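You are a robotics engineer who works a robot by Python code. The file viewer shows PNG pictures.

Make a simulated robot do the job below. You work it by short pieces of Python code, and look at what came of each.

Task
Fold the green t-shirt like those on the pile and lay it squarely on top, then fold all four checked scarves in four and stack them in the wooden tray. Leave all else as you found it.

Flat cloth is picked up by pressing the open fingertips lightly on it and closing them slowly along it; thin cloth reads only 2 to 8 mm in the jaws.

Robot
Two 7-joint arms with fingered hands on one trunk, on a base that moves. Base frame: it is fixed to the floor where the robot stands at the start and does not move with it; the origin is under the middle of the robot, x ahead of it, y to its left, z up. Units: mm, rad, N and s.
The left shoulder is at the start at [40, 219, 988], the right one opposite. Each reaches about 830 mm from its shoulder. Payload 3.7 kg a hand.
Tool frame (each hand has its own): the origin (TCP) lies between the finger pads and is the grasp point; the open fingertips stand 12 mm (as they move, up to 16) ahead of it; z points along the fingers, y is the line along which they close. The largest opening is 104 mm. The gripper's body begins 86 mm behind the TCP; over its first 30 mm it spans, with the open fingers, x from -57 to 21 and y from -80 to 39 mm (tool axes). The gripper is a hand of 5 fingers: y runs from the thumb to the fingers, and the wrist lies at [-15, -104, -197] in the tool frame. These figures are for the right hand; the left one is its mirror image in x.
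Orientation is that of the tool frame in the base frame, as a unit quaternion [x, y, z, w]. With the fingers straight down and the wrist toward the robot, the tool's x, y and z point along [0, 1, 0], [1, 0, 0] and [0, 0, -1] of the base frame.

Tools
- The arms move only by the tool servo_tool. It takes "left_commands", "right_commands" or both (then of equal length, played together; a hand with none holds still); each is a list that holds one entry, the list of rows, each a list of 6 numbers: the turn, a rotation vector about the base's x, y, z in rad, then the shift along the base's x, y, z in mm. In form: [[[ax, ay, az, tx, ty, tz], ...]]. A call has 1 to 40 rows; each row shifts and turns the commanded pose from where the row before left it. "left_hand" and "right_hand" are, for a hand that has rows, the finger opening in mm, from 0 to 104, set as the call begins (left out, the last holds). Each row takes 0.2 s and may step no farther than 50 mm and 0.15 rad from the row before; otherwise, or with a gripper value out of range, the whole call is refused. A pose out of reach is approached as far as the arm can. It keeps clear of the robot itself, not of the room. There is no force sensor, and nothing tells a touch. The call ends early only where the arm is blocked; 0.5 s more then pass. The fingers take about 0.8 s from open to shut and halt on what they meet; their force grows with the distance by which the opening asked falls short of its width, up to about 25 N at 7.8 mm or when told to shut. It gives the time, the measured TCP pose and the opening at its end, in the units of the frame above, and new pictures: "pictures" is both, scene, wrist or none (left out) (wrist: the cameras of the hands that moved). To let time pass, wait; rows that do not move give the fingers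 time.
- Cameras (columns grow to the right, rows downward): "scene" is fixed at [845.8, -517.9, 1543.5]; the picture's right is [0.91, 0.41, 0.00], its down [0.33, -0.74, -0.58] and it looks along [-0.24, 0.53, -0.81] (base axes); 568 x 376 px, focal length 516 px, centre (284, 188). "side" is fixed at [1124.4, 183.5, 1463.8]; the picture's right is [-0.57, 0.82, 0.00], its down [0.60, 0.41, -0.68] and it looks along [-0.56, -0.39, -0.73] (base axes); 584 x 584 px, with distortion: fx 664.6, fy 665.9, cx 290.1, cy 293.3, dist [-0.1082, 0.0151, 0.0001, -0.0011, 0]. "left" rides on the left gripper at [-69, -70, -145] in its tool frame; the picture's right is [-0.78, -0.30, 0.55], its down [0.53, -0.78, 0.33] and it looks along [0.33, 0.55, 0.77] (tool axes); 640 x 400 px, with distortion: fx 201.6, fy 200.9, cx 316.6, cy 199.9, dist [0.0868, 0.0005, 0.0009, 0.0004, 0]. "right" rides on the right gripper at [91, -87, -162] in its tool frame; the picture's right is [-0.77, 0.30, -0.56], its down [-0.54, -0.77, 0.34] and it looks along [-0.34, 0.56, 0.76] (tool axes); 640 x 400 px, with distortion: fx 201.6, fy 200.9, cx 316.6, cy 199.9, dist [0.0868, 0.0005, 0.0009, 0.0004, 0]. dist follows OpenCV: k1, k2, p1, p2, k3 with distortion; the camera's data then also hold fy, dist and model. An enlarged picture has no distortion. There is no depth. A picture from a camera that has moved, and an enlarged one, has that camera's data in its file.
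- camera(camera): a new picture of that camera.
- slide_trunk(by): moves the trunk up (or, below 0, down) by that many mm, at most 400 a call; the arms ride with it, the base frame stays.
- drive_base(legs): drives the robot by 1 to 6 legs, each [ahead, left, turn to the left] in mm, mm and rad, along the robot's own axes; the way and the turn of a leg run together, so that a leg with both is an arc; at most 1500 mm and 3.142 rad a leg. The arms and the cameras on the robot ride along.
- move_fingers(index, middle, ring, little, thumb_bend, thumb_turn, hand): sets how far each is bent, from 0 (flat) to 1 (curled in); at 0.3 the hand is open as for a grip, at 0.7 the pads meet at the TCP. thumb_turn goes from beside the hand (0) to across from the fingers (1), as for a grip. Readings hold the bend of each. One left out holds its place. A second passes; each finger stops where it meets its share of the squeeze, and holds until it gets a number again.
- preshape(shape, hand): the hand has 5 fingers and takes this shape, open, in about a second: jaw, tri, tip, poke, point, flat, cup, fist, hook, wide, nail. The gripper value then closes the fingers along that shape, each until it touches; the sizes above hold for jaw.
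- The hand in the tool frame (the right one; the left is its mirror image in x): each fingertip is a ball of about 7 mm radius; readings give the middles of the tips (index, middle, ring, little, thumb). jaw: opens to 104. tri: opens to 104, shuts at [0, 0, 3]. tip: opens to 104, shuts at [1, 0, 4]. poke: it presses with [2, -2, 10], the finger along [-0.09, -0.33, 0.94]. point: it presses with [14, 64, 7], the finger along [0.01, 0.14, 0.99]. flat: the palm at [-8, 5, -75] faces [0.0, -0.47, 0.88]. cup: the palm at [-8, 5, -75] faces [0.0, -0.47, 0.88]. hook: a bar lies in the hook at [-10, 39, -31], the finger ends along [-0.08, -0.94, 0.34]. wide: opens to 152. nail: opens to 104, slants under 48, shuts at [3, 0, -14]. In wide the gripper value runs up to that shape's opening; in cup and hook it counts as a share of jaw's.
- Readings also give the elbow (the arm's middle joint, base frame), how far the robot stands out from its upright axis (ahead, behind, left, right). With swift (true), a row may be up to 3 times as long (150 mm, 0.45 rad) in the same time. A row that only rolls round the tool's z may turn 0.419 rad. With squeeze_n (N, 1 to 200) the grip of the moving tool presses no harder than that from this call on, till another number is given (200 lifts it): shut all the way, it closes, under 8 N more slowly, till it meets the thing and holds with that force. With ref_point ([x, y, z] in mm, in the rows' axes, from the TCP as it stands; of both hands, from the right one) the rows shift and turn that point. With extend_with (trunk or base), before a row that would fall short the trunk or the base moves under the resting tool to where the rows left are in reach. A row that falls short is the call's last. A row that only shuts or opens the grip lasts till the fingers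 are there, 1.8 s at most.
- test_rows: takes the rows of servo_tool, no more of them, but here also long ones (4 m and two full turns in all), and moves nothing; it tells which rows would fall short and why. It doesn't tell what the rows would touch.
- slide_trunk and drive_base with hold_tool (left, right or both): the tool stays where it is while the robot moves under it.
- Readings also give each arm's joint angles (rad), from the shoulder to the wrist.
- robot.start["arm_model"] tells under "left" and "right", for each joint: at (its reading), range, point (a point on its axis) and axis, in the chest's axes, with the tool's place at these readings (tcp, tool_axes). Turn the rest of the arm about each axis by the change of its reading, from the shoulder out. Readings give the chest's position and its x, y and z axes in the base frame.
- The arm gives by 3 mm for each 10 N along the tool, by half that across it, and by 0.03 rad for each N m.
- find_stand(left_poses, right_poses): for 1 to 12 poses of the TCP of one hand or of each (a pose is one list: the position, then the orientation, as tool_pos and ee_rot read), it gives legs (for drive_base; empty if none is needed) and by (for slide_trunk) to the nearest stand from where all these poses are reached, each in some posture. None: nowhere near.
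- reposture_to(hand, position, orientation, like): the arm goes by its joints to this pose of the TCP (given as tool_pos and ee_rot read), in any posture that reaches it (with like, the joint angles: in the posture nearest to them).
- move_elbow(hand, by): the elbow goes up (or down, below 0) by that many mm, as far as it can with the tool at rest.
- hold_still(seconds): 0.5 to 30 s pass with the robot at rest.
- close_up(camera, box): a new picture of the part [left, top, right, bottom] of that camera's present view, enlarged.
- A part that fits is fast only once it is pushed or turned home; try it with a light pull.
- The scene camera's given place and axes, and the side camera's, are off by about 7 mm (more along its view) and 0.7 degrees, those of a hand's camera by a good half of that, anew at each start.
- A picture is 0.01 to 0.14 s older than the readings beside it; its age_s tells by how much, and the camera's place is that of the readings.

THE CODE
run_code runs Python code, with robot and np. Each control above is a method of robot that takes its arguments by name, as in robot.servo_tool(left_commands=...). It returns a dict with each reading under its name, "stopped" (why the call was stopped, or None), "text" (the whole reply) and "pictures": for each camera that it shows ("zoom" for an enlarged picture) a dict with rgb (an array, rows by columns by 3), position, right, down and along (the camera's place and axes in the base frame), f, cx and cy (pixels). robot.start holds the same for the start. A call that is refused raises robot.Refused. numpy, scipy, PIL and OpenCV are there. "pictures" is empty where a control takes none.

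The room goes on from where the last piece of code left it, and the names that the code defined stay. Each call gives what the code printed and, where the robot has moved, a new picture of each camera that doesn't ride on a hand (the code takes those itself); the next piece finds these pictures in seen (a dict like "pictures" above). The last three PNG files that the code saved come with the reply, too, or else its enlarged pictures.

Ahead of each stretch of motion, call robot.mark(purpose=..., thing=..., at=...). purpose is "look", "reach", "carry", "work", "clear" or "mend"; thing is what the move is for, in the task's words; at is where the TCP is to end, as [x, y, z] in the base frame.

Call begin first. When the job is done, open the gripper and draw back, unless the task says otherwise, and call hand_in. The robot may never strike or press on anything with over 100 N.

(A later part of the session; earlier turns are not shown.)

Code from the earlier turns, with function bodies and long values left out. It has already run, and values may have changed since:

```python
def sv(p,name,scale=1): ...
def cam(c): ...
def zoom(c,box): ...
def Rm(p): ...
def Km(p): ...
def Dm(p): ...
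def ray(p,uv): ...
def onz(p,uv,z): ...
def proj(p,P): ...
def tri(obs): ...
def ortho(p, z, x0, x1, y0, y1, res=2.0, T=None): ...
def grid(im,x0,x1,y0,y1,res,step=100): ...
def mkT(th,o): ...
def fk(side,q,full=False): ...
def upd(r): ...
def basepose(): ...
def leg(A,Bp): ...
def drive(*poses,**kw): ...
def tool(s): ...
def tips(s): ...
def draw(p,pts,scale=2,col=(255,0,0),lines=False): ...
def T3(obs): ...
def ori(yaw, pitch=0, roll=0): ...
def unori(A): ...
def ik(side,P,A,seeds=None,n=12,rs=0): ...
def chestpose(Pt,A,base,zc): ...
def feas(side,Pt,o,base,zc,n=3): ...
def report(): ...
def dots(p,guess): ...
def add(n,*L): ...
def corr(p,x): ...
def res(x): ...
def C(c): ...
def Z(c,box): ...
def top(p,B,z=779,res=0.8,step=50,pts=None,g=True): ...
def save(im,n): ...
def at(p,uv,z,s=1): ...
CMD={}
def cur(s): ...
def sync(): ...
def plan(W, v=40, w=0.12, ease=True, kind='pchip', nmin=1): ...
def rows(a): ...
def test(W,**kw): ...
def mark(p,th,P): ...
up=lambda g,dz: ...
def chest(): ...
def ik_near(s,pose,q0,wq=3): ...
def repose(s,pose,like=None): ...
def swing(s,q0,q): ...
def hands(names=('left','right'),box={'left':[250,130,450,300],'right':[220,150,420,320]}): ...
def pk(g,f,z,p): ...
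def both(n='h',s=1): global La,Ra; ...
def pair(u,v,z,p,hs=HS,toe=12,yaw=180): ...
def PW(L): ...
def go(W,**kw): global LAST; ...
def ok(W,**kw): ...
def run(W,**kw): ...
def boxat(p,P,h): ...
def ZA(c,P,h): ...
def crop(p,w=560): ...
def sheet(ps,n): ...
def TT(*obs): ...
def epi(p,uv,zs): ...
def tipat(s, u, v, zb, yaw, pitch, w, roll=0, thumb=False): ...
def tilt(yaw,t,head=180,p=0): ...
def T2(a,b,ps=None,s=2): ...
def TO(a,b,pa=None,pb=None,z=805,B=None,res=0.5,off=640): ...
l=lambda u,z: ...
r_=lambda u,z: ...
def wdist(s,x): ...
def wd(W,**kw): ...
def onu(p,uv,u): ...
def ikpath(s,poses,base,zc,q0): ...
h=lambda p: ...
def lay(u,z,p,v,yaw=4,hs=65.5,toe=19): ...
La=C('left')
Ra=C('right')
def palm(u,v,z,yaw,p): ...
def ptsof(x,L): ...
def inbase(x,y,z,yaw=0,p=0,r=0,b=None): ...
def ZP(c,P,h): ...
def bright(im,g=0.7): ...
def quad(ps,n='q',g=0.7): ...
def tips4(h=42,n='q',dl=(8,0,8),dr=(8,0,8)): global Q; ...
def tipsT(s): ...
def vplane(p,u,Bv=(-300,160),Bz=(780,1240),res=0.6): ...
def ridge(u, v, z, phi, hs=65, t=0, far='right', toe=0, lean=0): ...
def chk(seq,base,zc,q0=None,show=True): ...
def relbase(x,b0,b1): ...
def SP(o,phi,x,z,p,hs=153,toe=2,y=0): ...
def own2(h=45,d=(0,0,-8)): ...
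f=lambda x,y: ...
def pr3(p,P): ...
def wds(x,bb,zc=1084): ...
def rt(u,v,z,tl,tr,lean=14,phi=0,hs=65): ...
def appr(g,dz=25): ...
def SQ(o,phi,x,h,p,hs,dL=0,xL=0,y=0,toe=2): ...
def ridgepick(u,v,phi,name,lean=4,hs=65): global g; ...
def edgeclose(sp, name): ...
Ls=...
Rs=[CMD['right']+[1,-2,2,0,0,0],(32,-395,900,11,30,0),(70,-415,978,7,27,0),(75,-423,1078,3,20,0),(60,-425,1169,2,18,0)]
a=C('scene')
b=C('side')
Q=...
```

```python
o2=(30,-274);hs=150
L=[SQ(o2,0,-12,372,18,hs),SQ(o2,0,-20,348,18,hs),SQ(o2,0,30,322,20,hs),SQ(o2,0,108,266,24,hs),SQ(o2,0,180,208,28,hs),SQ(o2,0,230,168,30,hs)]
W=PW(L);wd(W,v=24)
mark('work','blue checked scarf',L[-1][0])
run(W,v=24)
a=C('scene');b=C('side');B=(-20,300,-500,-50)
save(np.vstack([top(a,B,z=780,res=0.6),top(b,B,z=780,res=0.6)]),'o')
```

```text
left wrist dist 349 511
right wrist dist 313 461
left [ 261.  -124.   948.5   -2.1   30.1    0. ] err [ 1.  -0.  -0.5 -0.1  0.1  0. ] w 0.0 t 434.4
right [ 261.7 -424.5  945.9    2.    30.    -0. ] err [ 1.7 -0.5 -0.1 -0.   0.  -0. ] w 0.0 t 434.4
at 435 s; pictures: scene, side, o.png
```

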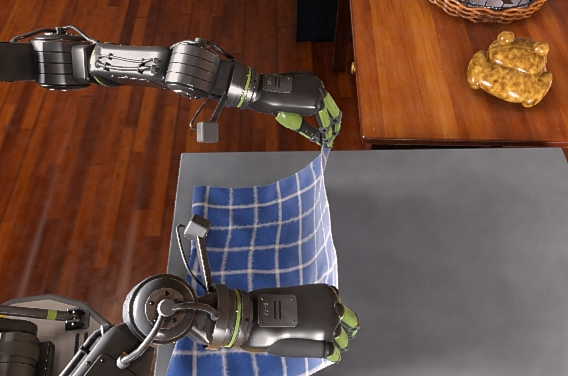

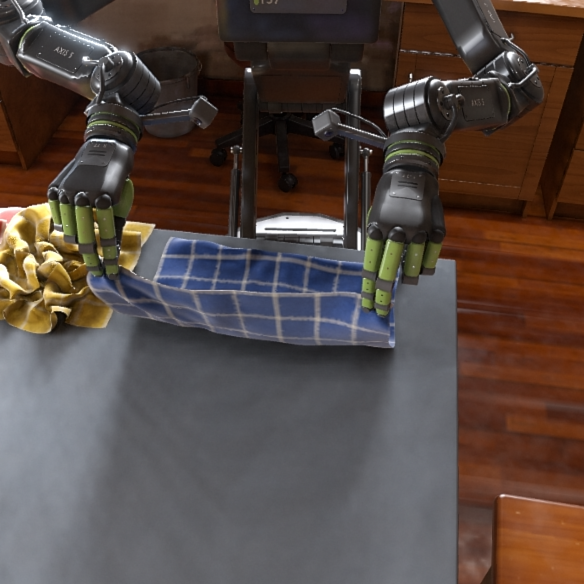

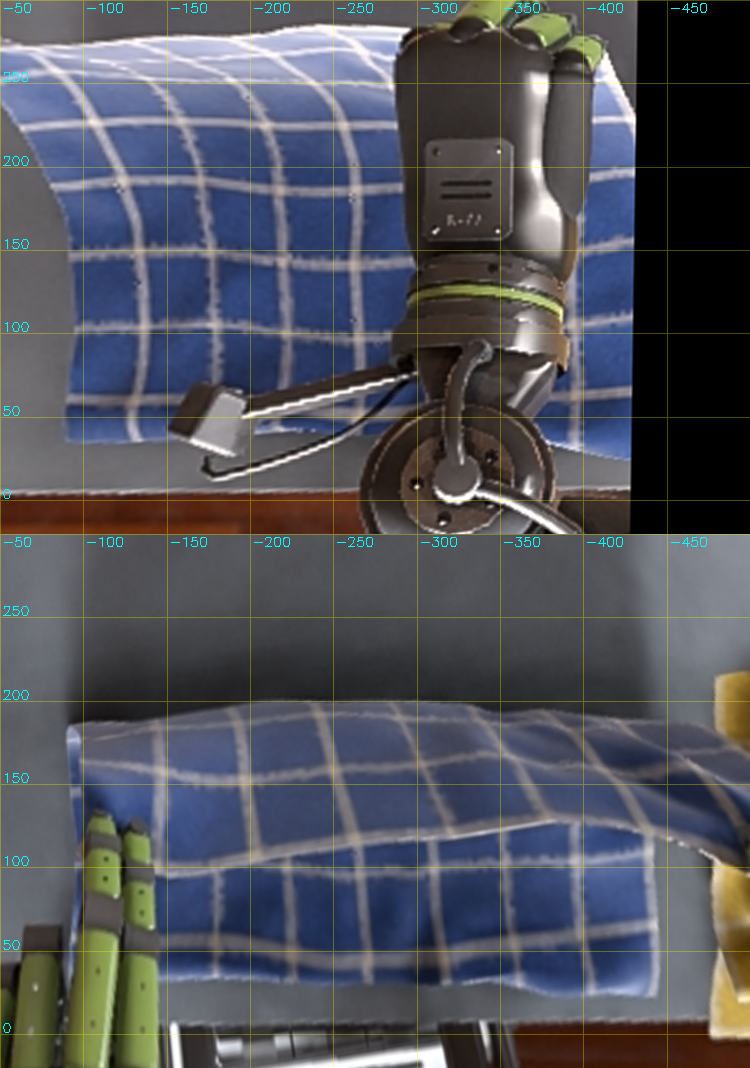

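```python
za=ZA('scene',(70,-200,780),75);zb=ZA('side',(50,-280,780),120);sheet([za,zb],'a')
zb2=ZA('side',(45,-300,780),55);za2=ZA('scene',(50,-110,780),30);sheet([za2,zb2],'b')
```

```text
a offsets [  0 568]
b offsets [  0 568]
at 435 s; pictures: a.png, b.png
```

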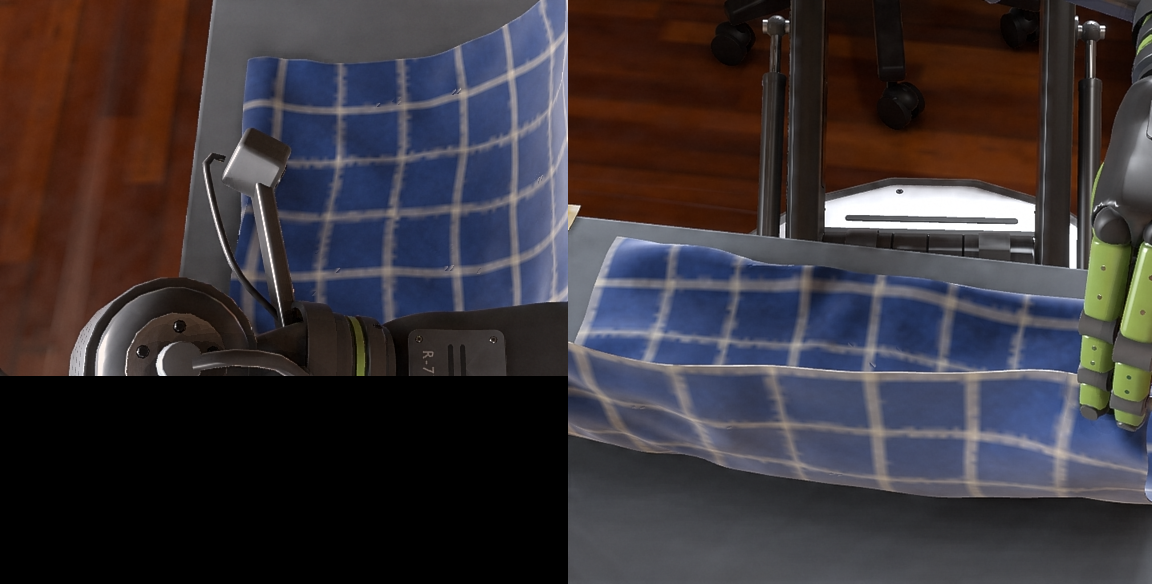

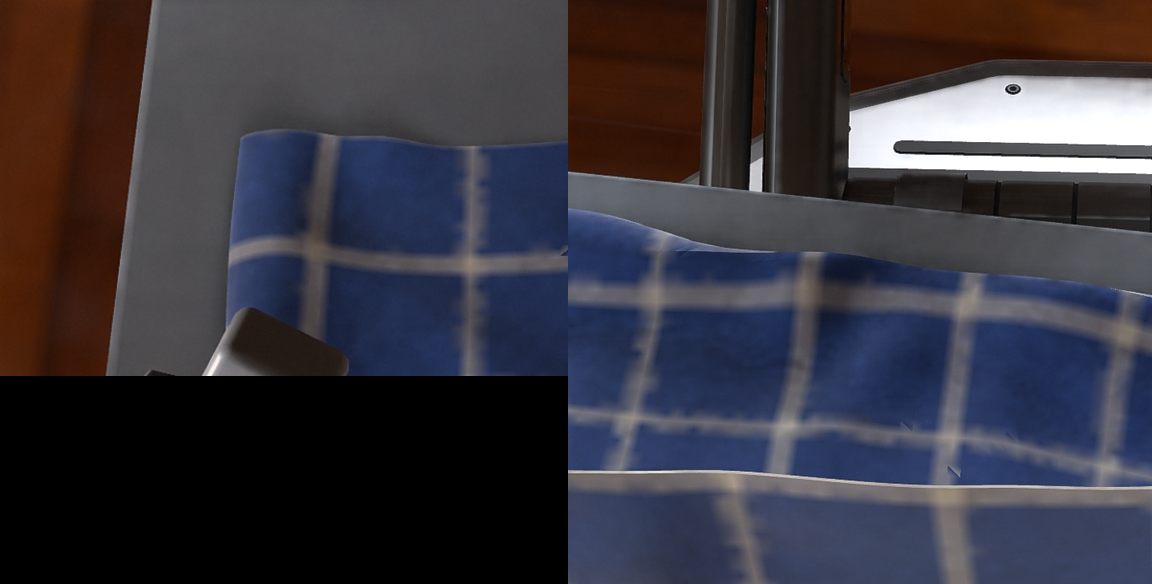

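```python
L=[SQ(o2,0,265,168,36,hs),SQ(o2,0,302,168,42,hs)]
W=PW(L);wd(W,v=18)
mark('mend','blue checked scarf',L[-1][0])
run(W,v=18)
a=C('scene');b=C('side');B=(0,350,-500,-50)
za=ZA('scene',(150,-230,780),95);zb=ZA('side',(120,-280,780),125);sheet([za,zb],'a')
save(np.vstack([top(za,B,z=780,res=0.6),top(zb,B,z=780,res=0.6)]),'o')
```

```text
left wrist dist 510 564
right wrist dist 460 514
left [ 332.3 -124.   949.8   -2.6   41.8    0.4] err [ 0.3 -0.   0.8 -0.6 -0.2  0.4] w 0.0 t 437.7
right [ 332.9 -424.6  945.9    1.8   42.     0.3] err [ 0.9 -0.6 -0.1 -0.2 -0.   0.3] w 0.0 t 437.7
a offsets [  0 568]
at 438 s; pictures: scene, side, a.png, o.png
```

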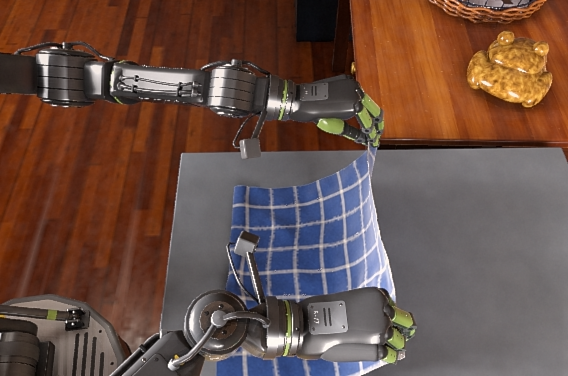

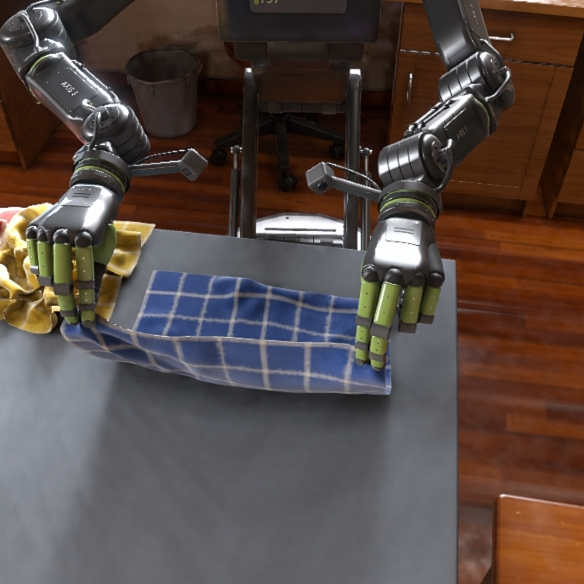

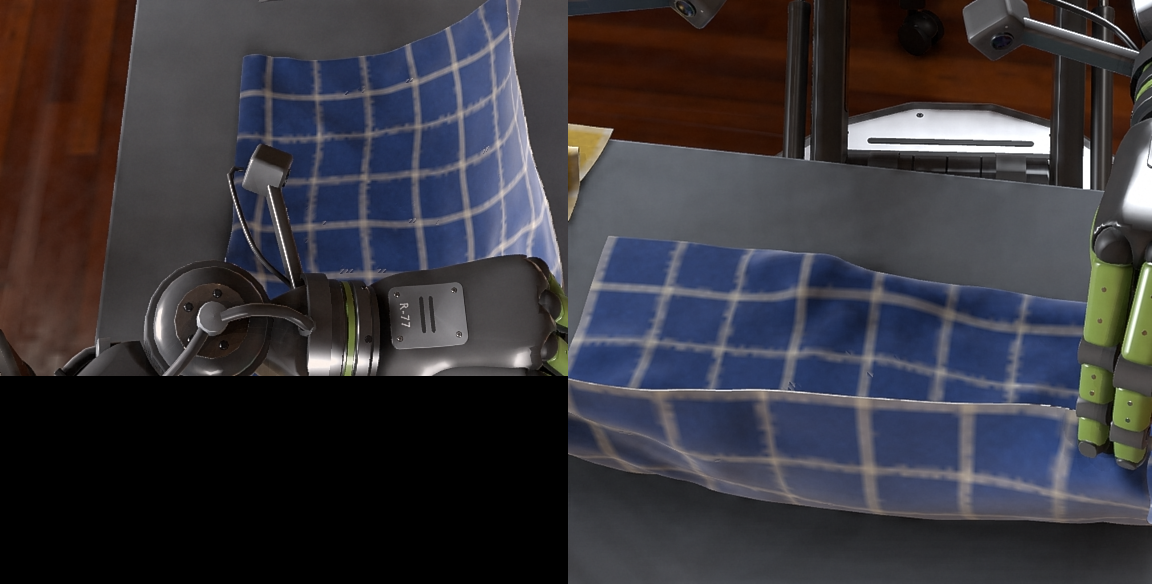

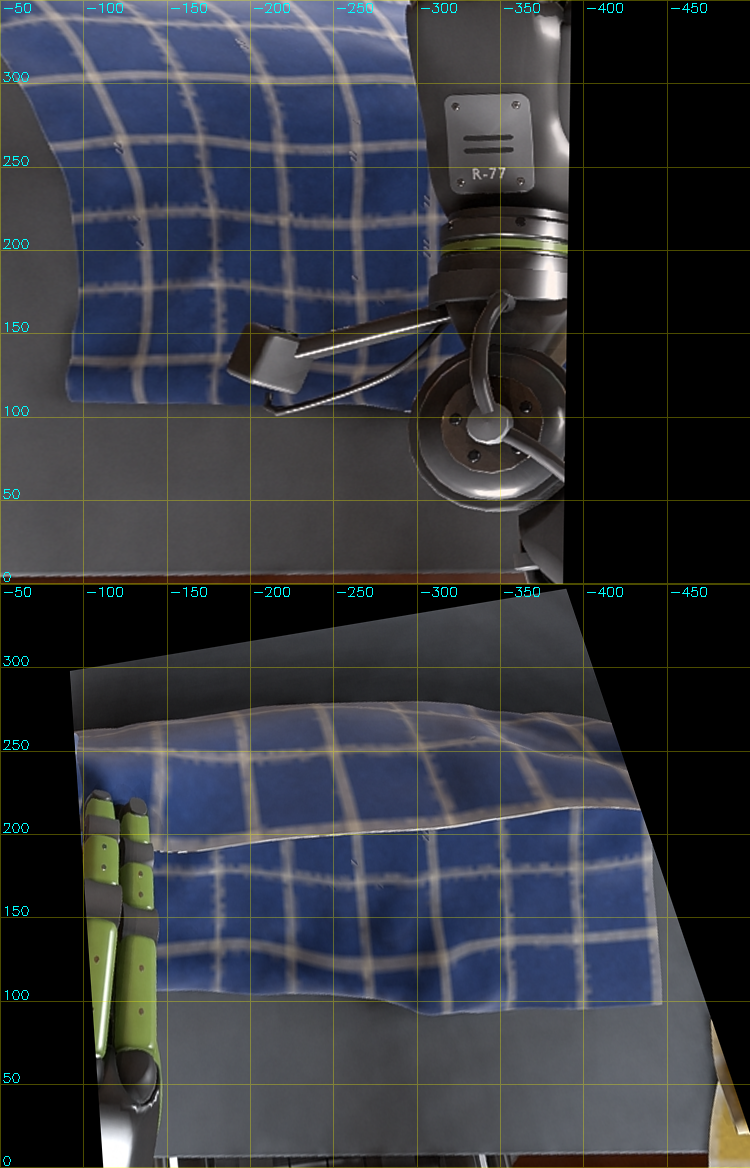

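```python
o0=(0,-274)
L=[SQ(o0,0,235,258,32,hs),SQ(o0,0,115,358,20,hs),SQ(o0,0,10,385,12,hs),SQ(o0,0,-55,372,8,hs),SQ(o0,0,-58,330,8,hs),SQ(o0,0,-45,292,9,hs)]
L2=[SQ(o0,0,40,272,15,hs),SQ(o0,0,160,222,24,hs),SQ(o0,0,272,168,31,hs)]
W=PW(L+L2);wd(W,v=28)
mark('mend','blue checked scarf',L2[-1][0])
run(PW(L),v=28)
za0=ZA('scene',(0,-260,800),110);zb0=ZA('side',(0,-280,880),170);sheet([za0,zb0],'b')
mark('work','blue checked scarf',L2[-1][0])
run(PW(L2),v=24)
B=(-20,300,-500,-50)
za=ZA('scene',(110,-230,780),95);zb=ZA('side',(90,-280,780),130);sheet([za,zb],'a')
save(np.vstack([top(za,B,z=780,res=0.6),top(zb,B,z=780,res=0.6)]),'o')
```

```text
left wrist dist 307 564
right wrist dist 273 514
left [ -44.7 -123.9 1073.3   -2.     8.9    0.1] err [ 0.3  0.1  0.3 -0.  -0.1  0.1] w 0.0 t 443.3
right [ -43.9 -423.7 1069.6    1.8    8.9    0. ] err [ 1.1  0.3 -0.4 -0.2 -0.1  0. ] w 0.0 t 443.3
b offsets [  0 568]
left [ 272.  -125.1  949.1   -2.4   30.6    0.3] err [ 0.  -1.1  0.1 -0.4 -0.4  0.3] w 0.0 t 448.9
right [ 272.4 -424.6  946.4    2.1   30.8   -0.1] err [ 0.4 -0.6  0.4  0.1 -0.2 -0.1] w 0.0 t 448.9
a offsets [  0 568]
at 450 s; pictures: scene, side, b.png, a.png, o.png
```

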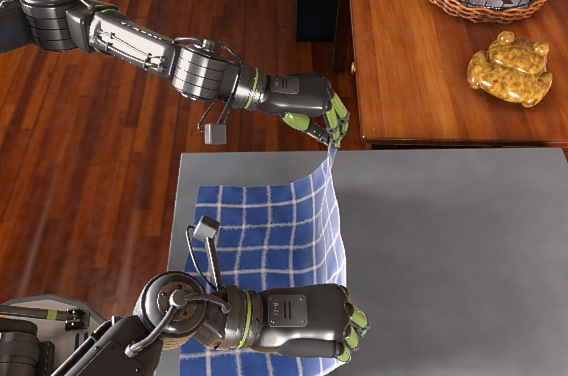

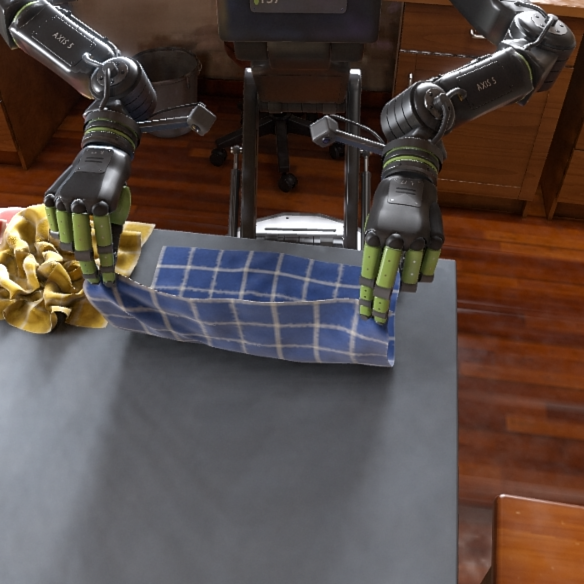

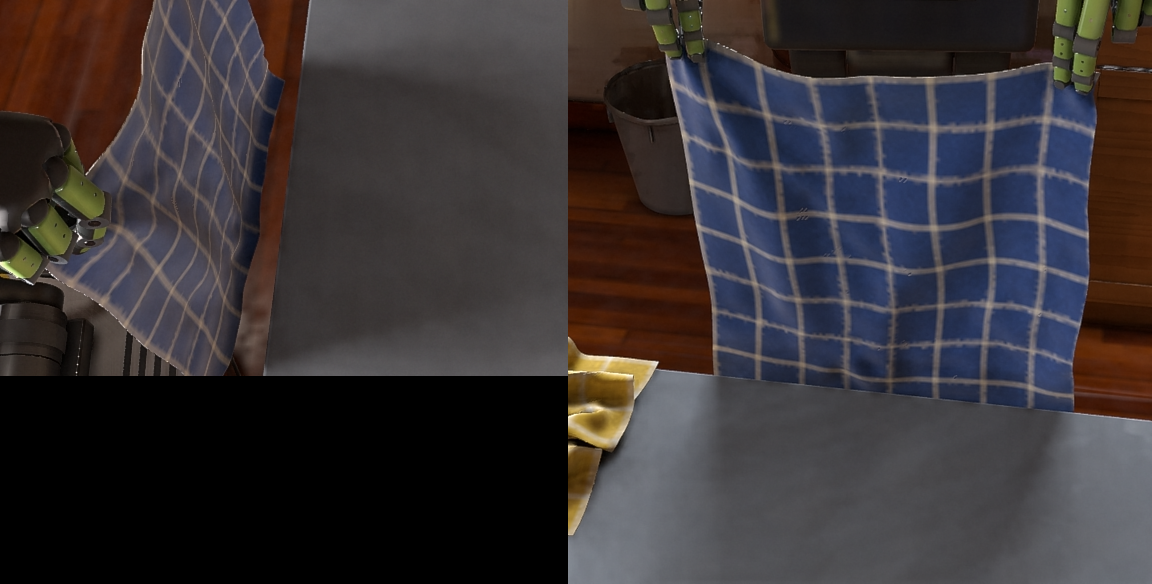

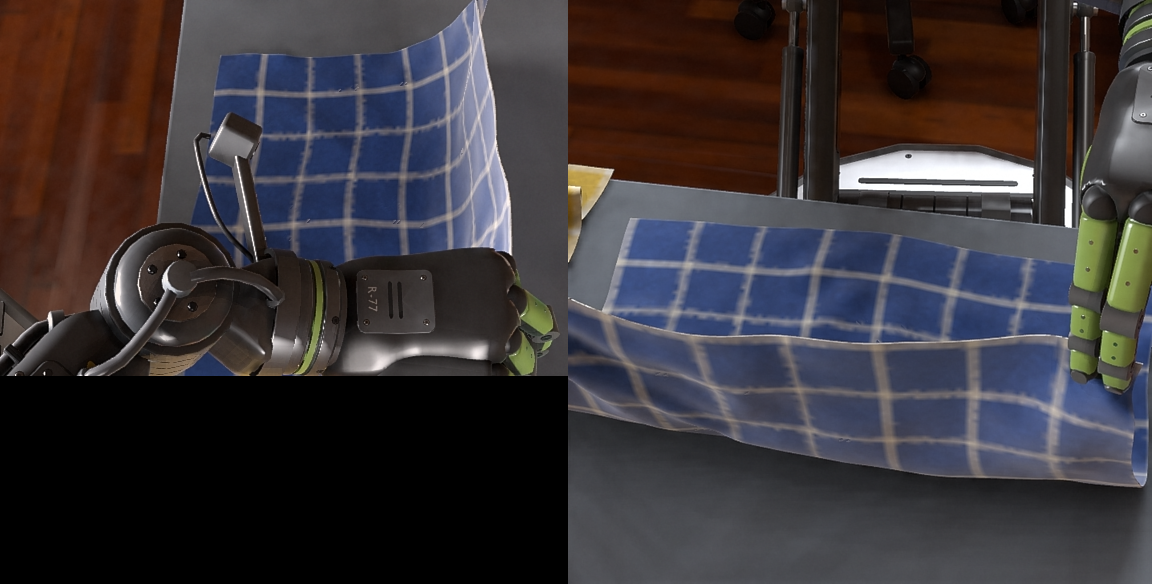

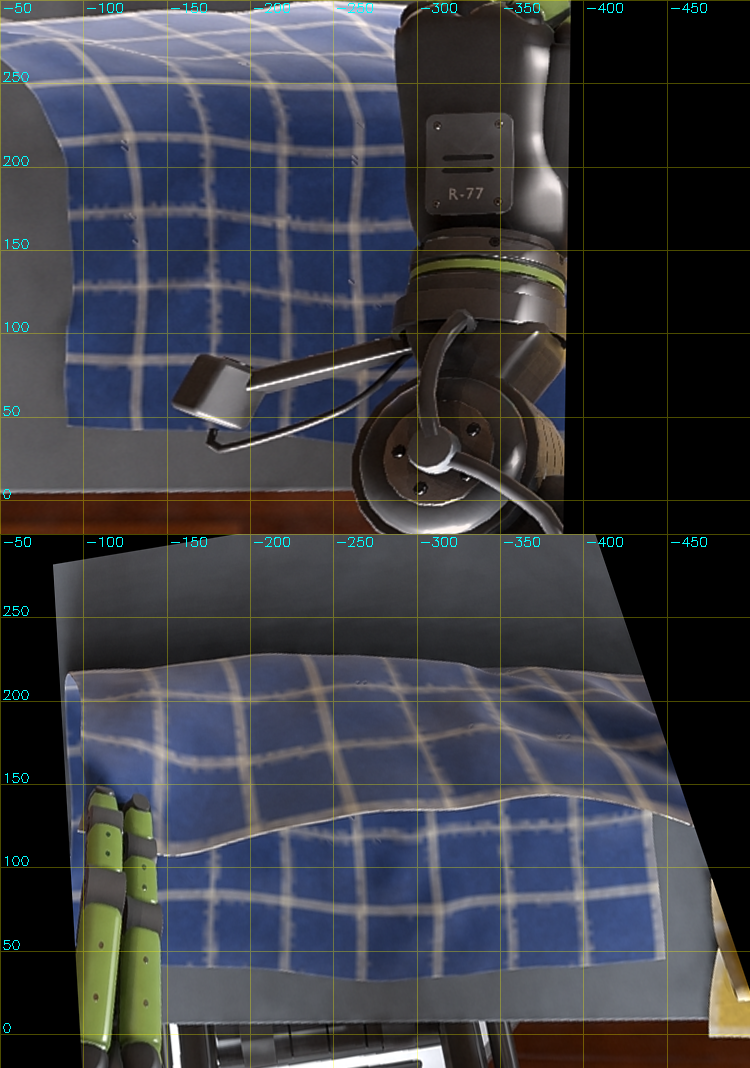

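```python
o2=(43,-270.5);hs=151
L=[SQ(o2,0,190,164,28,150),SQ(o2,0,138,146,26,hs),SQ(o2,0,84,93,25,hs),SQ(o2,0,46,54,26,hs)]
mark('work','blue checked scarf',L[-1][0])
run(PW(L),v=24)
both();a=C('scene');b=C('side');B=(0,260,-500,-50)
save(np.vstack([top(a,B,z=780,res=0.6),top(b,B,z=780,res=0.6)]),'o')
save(np.vstack([bright(top(La,B,z=780,res=0.6)),bright(top(Ra,B,z=780,res=0.6))]),'p')
```

```text
left [  89.1 -119.5  835.5   -1.8   26.    -0.2] err [ 0.1 -0.   0.5  0.2  0.  -0.2] w 0.0 t 452.6
right [  89.3 -421.9  832.1    1.9   25.6    0.1] err [ 0.3 -0.4  0.1 -0.1 -0.4  0.1] w 0.0 t 452.6
at 453 s; pictures: scene, side, h.png, o.png, p.png
```

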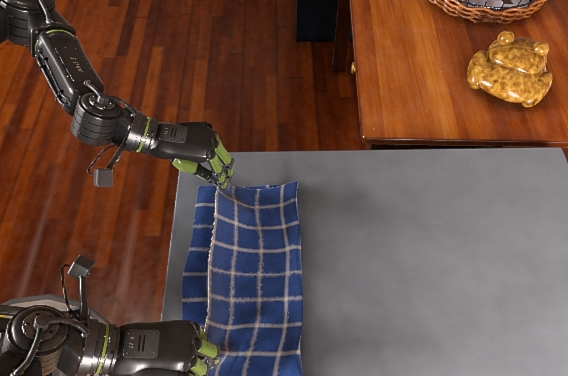

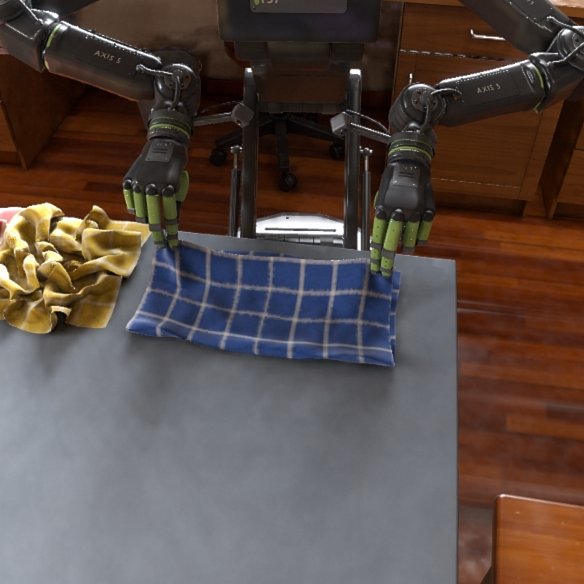

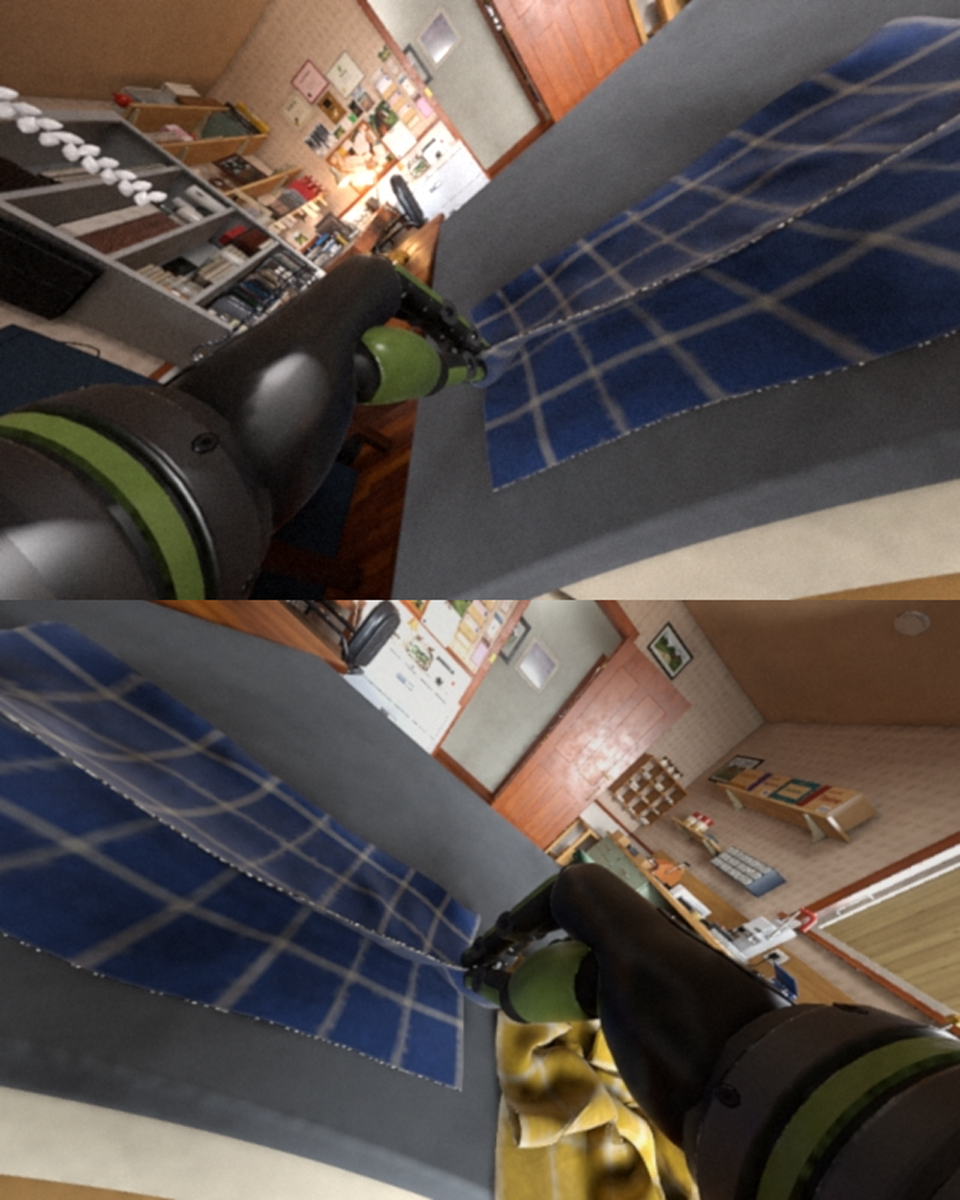

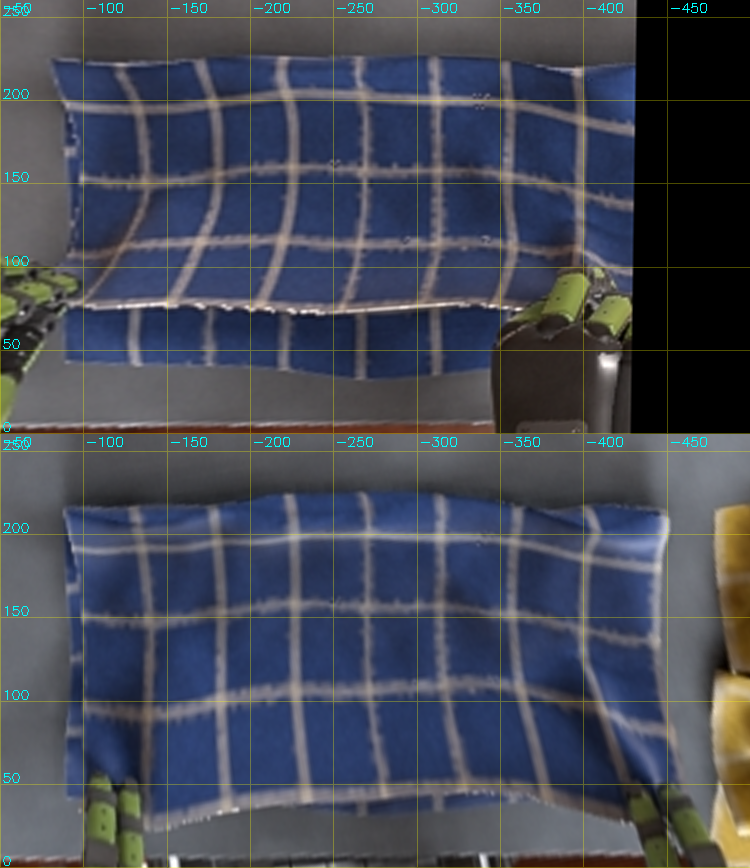

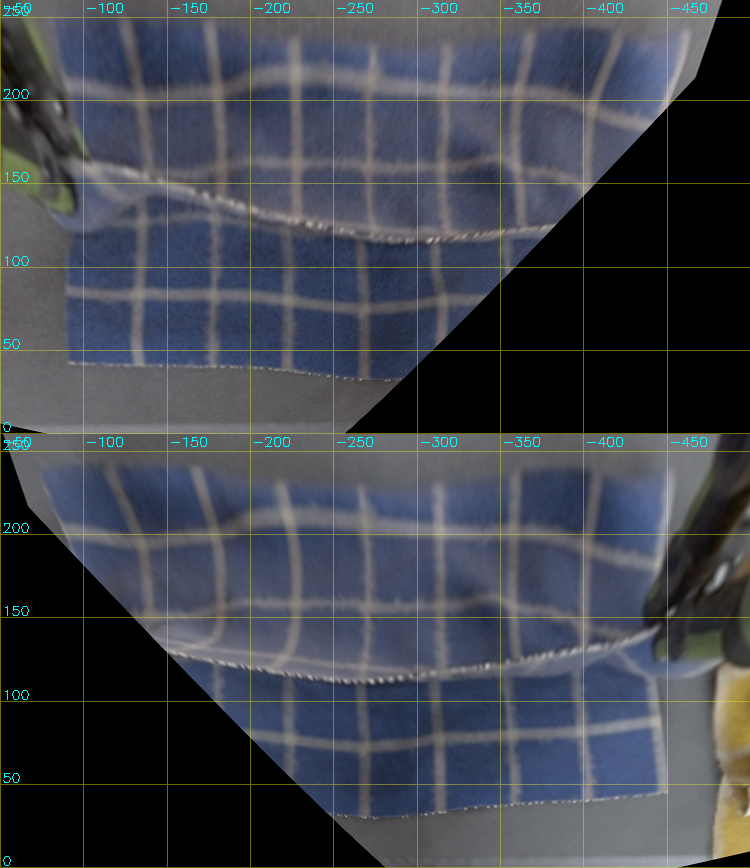

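```python
def setdown(e,name,nxt):
    mark('work',name,e[0]);run(PW([e]),v=18)
    l0,r0=e;mark('clear',name,nxt[0])
    run({'left':[l0+[-13,0,6,0,-3,0]],'right':[r0+[-13,0,6,0,-3,0]]},grip=30,hold=1,v=8,ease=False)
    run({'left':[l0+[-24,0,31,0,-8,0],nxt[0]],'right':[r0+[-24,0,31,0,-8,0],nxt[1]]},v=30)
e=(np.array([52,-117,801,-2,27,0.]),np.array([57,-421,798,2,27,0.]))
setdown(e,'blue checked scarf',(np.array([45,-135,912,-28,6,2.]),np.array([90,-405,915,32,5,-2.])))
both();a=C('scene');b=C('side')
save(np.vstack([top(a,B,z=780,res=0.6),top(b,B,z=780,res=0.6)]),'o')
save(np.vstack([bright(top(La,B,z=780,res=0.6)),bright(top(Ra,B,z=780,res=0.6))]),'p')
```

```text
left [  51.5 -117.   801.2   -1.9   26.8    0.1] err [-0.5  0.   0.2  0.1 -0.2  0.1] w 0.0 t 453.9
right [  57.8 -421.   797.4    1.8   26.7    0.1] err [ 0.8  0.  -0.6 -0.2 -0.3  0.1] w 0.0 t 453.9
left [  38.7 -116.4  806.9   -1.9   24.1    0.1] err [-0.3  0.6 -0.1  0.1  0.1  0.1] w 30.7 t 455.0
right [  44.2 -421.1  803.4    2.    24.     0.1] err [ 0.2 -0.1 -0.6 -0.   0.   0.1] w 30.0 t 455.0
left [  45.3 -134.8  912.4  -27.9    6.     2. ] err [0.3 0.2 0.4 0.1 0.  0. ] w 31.3 t 457.6
right [  91.  -405.2  914.8   31.9    4.9   -2. ] err [ 1.  -0.2 -0.2 -0.1 -0.1 -0. ] w 30.2 t 457.6
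at 458 s; pictures: scene, side, h.png, o.png, p.png
```

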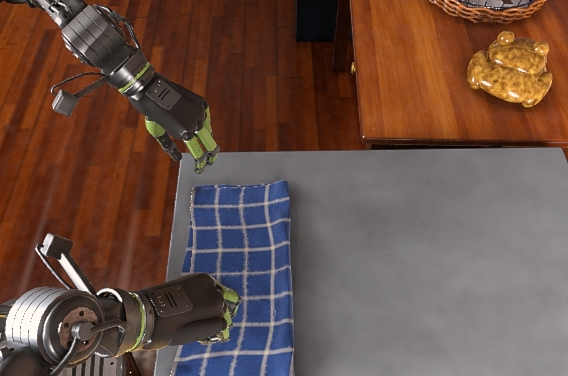

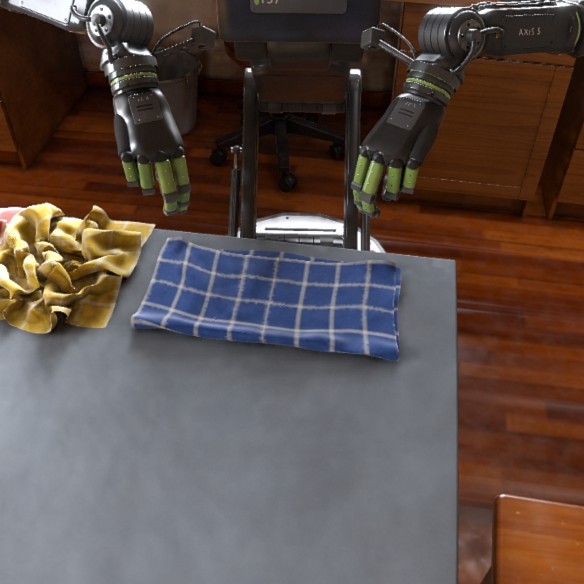

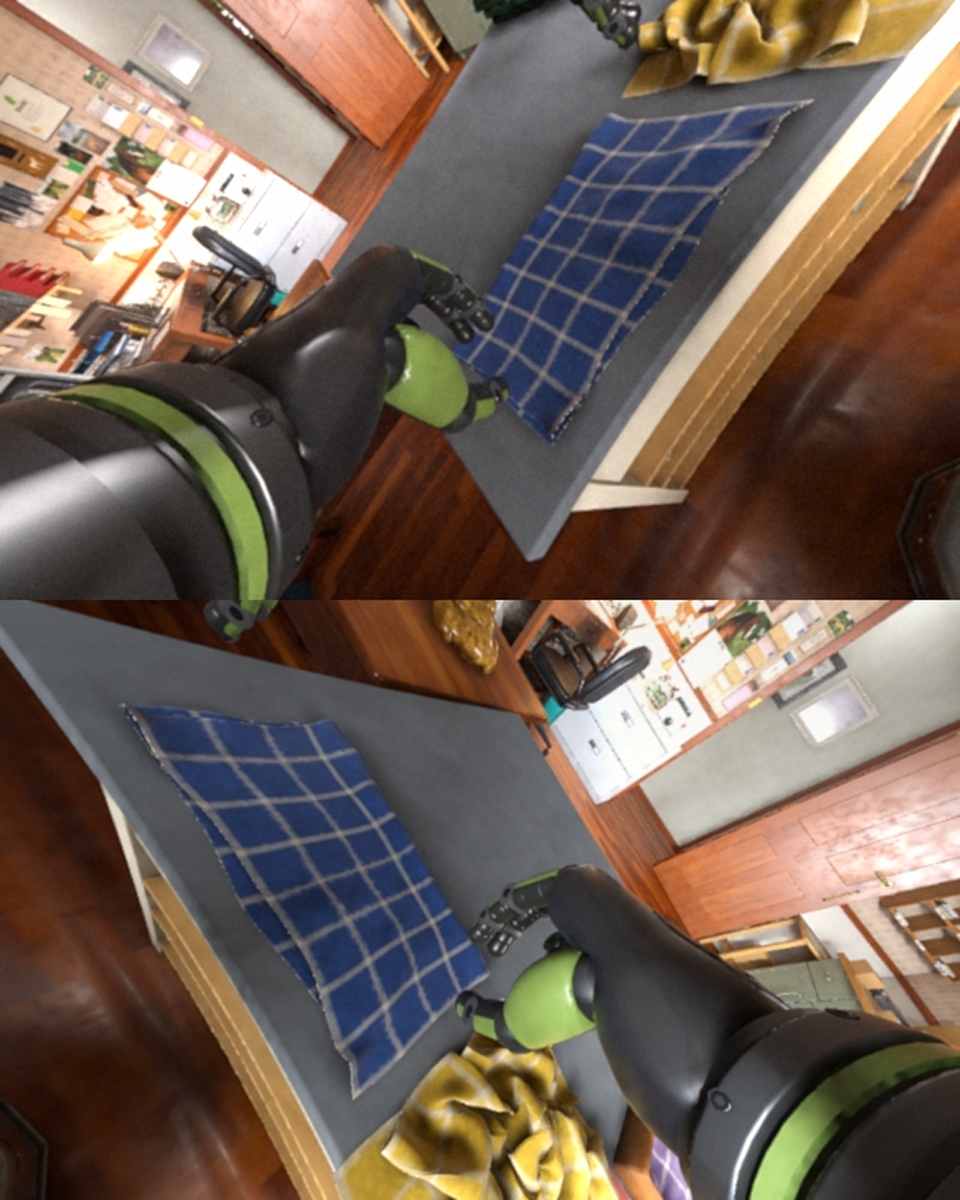

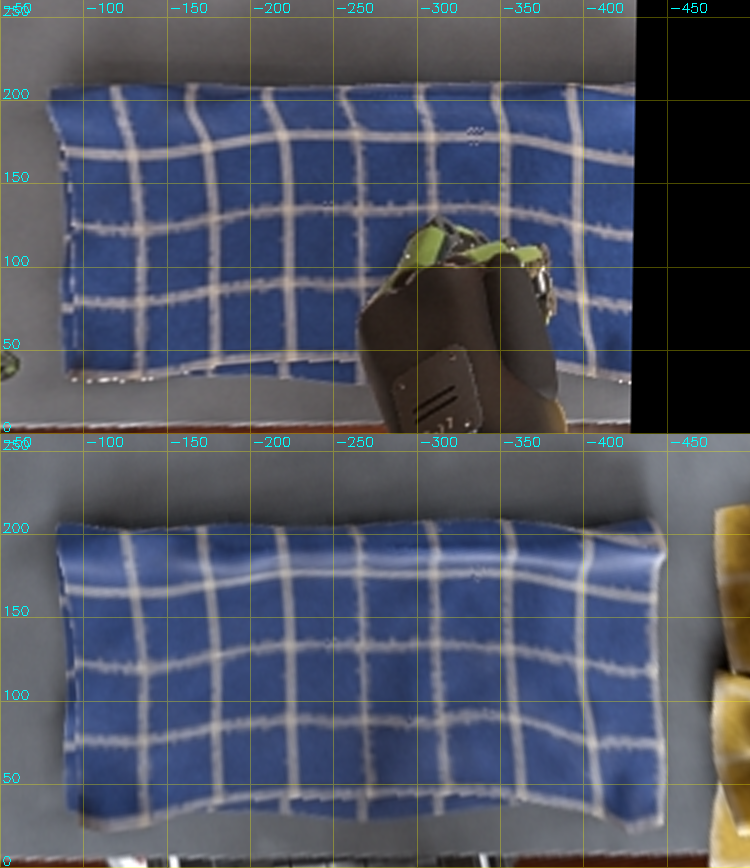

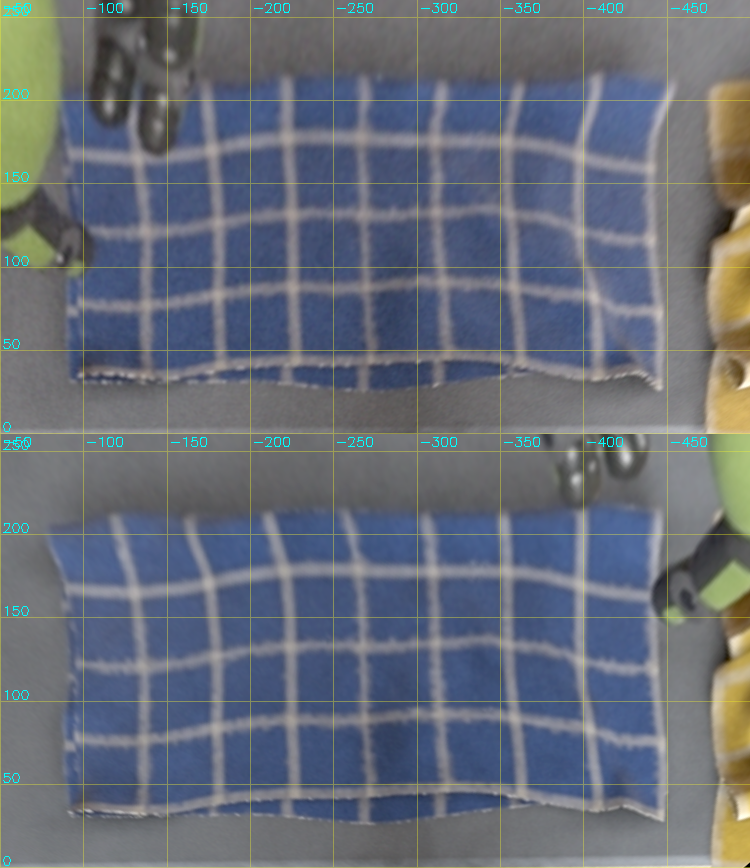

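```python
g=(np.array([40,-270.5,791,-80,0,4.]),np.array([186,-267,788,88,0,-7.]))
mid=(g[0]+[-2,48,85,18,0,-1],g[1]+[-28,-55,90,-20,0,2])
W=PW([mid,(up(g[0],22),up(g[1],22)),g]);wd(W);print(ok(W))
mark('reach','blue checked scarf',g[0])
run(PW([mid,(up(g[0],10),up(g[1],10))]),grip=40,v=34,w=0.14)
q1=own2();quad(q1,'q',0.6)
zl=q1[0];print(tipsT('left'),tipsT('right'))
save(bright(top(zl,(10,80,-315,-225),z=780,res=0.12,step=10),0.6),'o')
```

```text
left wrist dist 379 478
right wrist dist 377 586
True
left [  40.  -270.4  800.8  -80.     0.     4. ] err [-0.   0.1 -0.2 -0.   0.  -0. ] w 40.5 t 460.2
right [ 186.6 -267.3  797.1   87.9   -0.1   -6.9] err [ 0.6 -0.3 -0.9 -0.1 -0.1  0.1] w 39.7 t 460.2
[[  37. -297.  796.]
 [  53. -295.  798.]
 [  36. -242.  798.]] [[ 179. -240.  792.]
 [ 196. -241.  794.]
 [ 186. -296.  794.]]
at 460 s; pictures: scene, side, q.png, o.png
```

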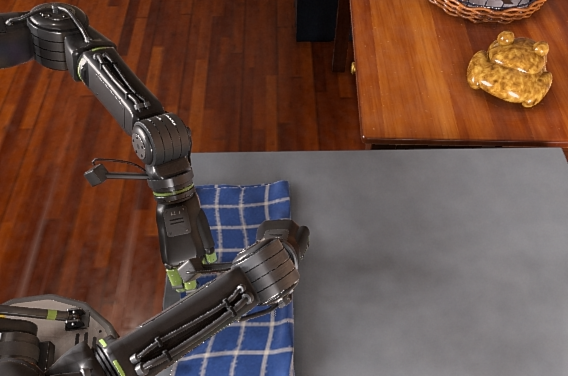

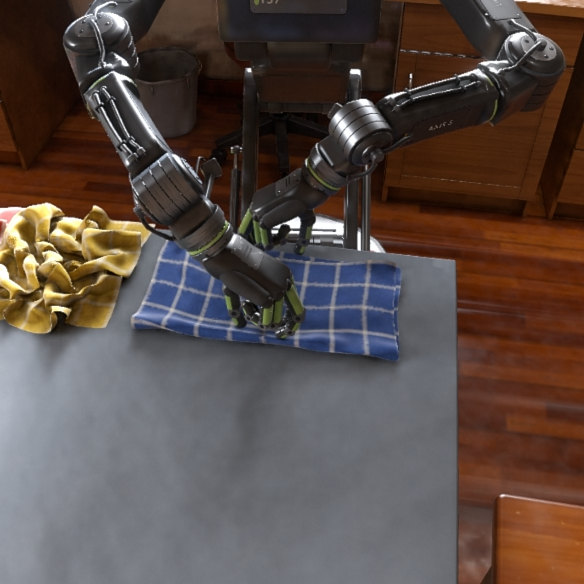

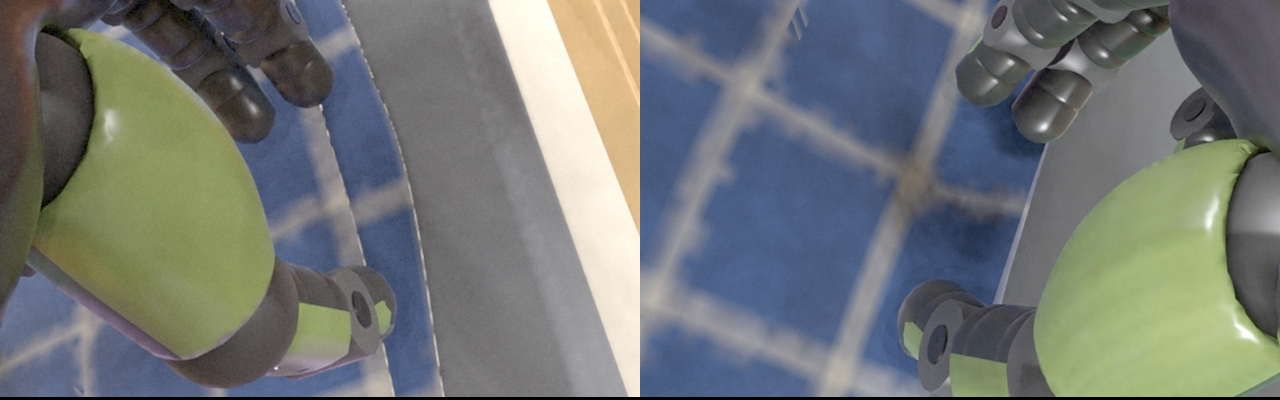

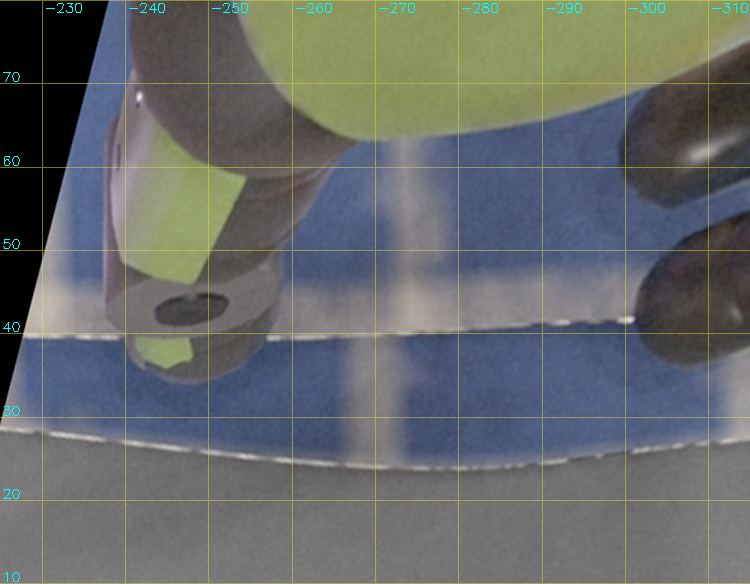

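```python
g=(g[0]+[-1,-1.5,0,0,0,0],g[1]+[0,0,1,0,0,0])
run(PW([g]),v=10,ease=False)
run(PW([g]),grip=0,sq=7,hold=4)
pl=cur('left')[:3];pr=cur('right')[:3]
Q=[ZA('left',pl+[-10,0,-8],28),ZA('right',pr+[0,0,-5],32),ZA('left',pl+[0,10,-12],70),ZA('right',pl+[40,-50,-12],100)];quad(Q,'q',0.55)
```

```text
left [  39.3 -271.7  792.7  -79.9    0.2    4. ] err [0.3 0.3 1.7 0.1 0.2 0. ] w 40.5 t 461.1
right [ 187.5 -266.2  791.9   87.9    0.2   -7.2] err [ 1.5  0.8  2.9 -0.1  0.2 -0.2] w 39.7 t 461.1
left [  39.4 -271.3  793.1  -79.9    0.1    4.1] err [0.4 0.7 2.1 0.1 0.1 0.1] w 0.0 t 463.1
right [ 186.8 -266.3  791.1   87.8   -0.    -7. ] err [ 0.8  0.7  2.1 -0.2 -0.  -0. ] w 0.0 t 463.1
at 464 s; pictures: scene, side, q.png
```

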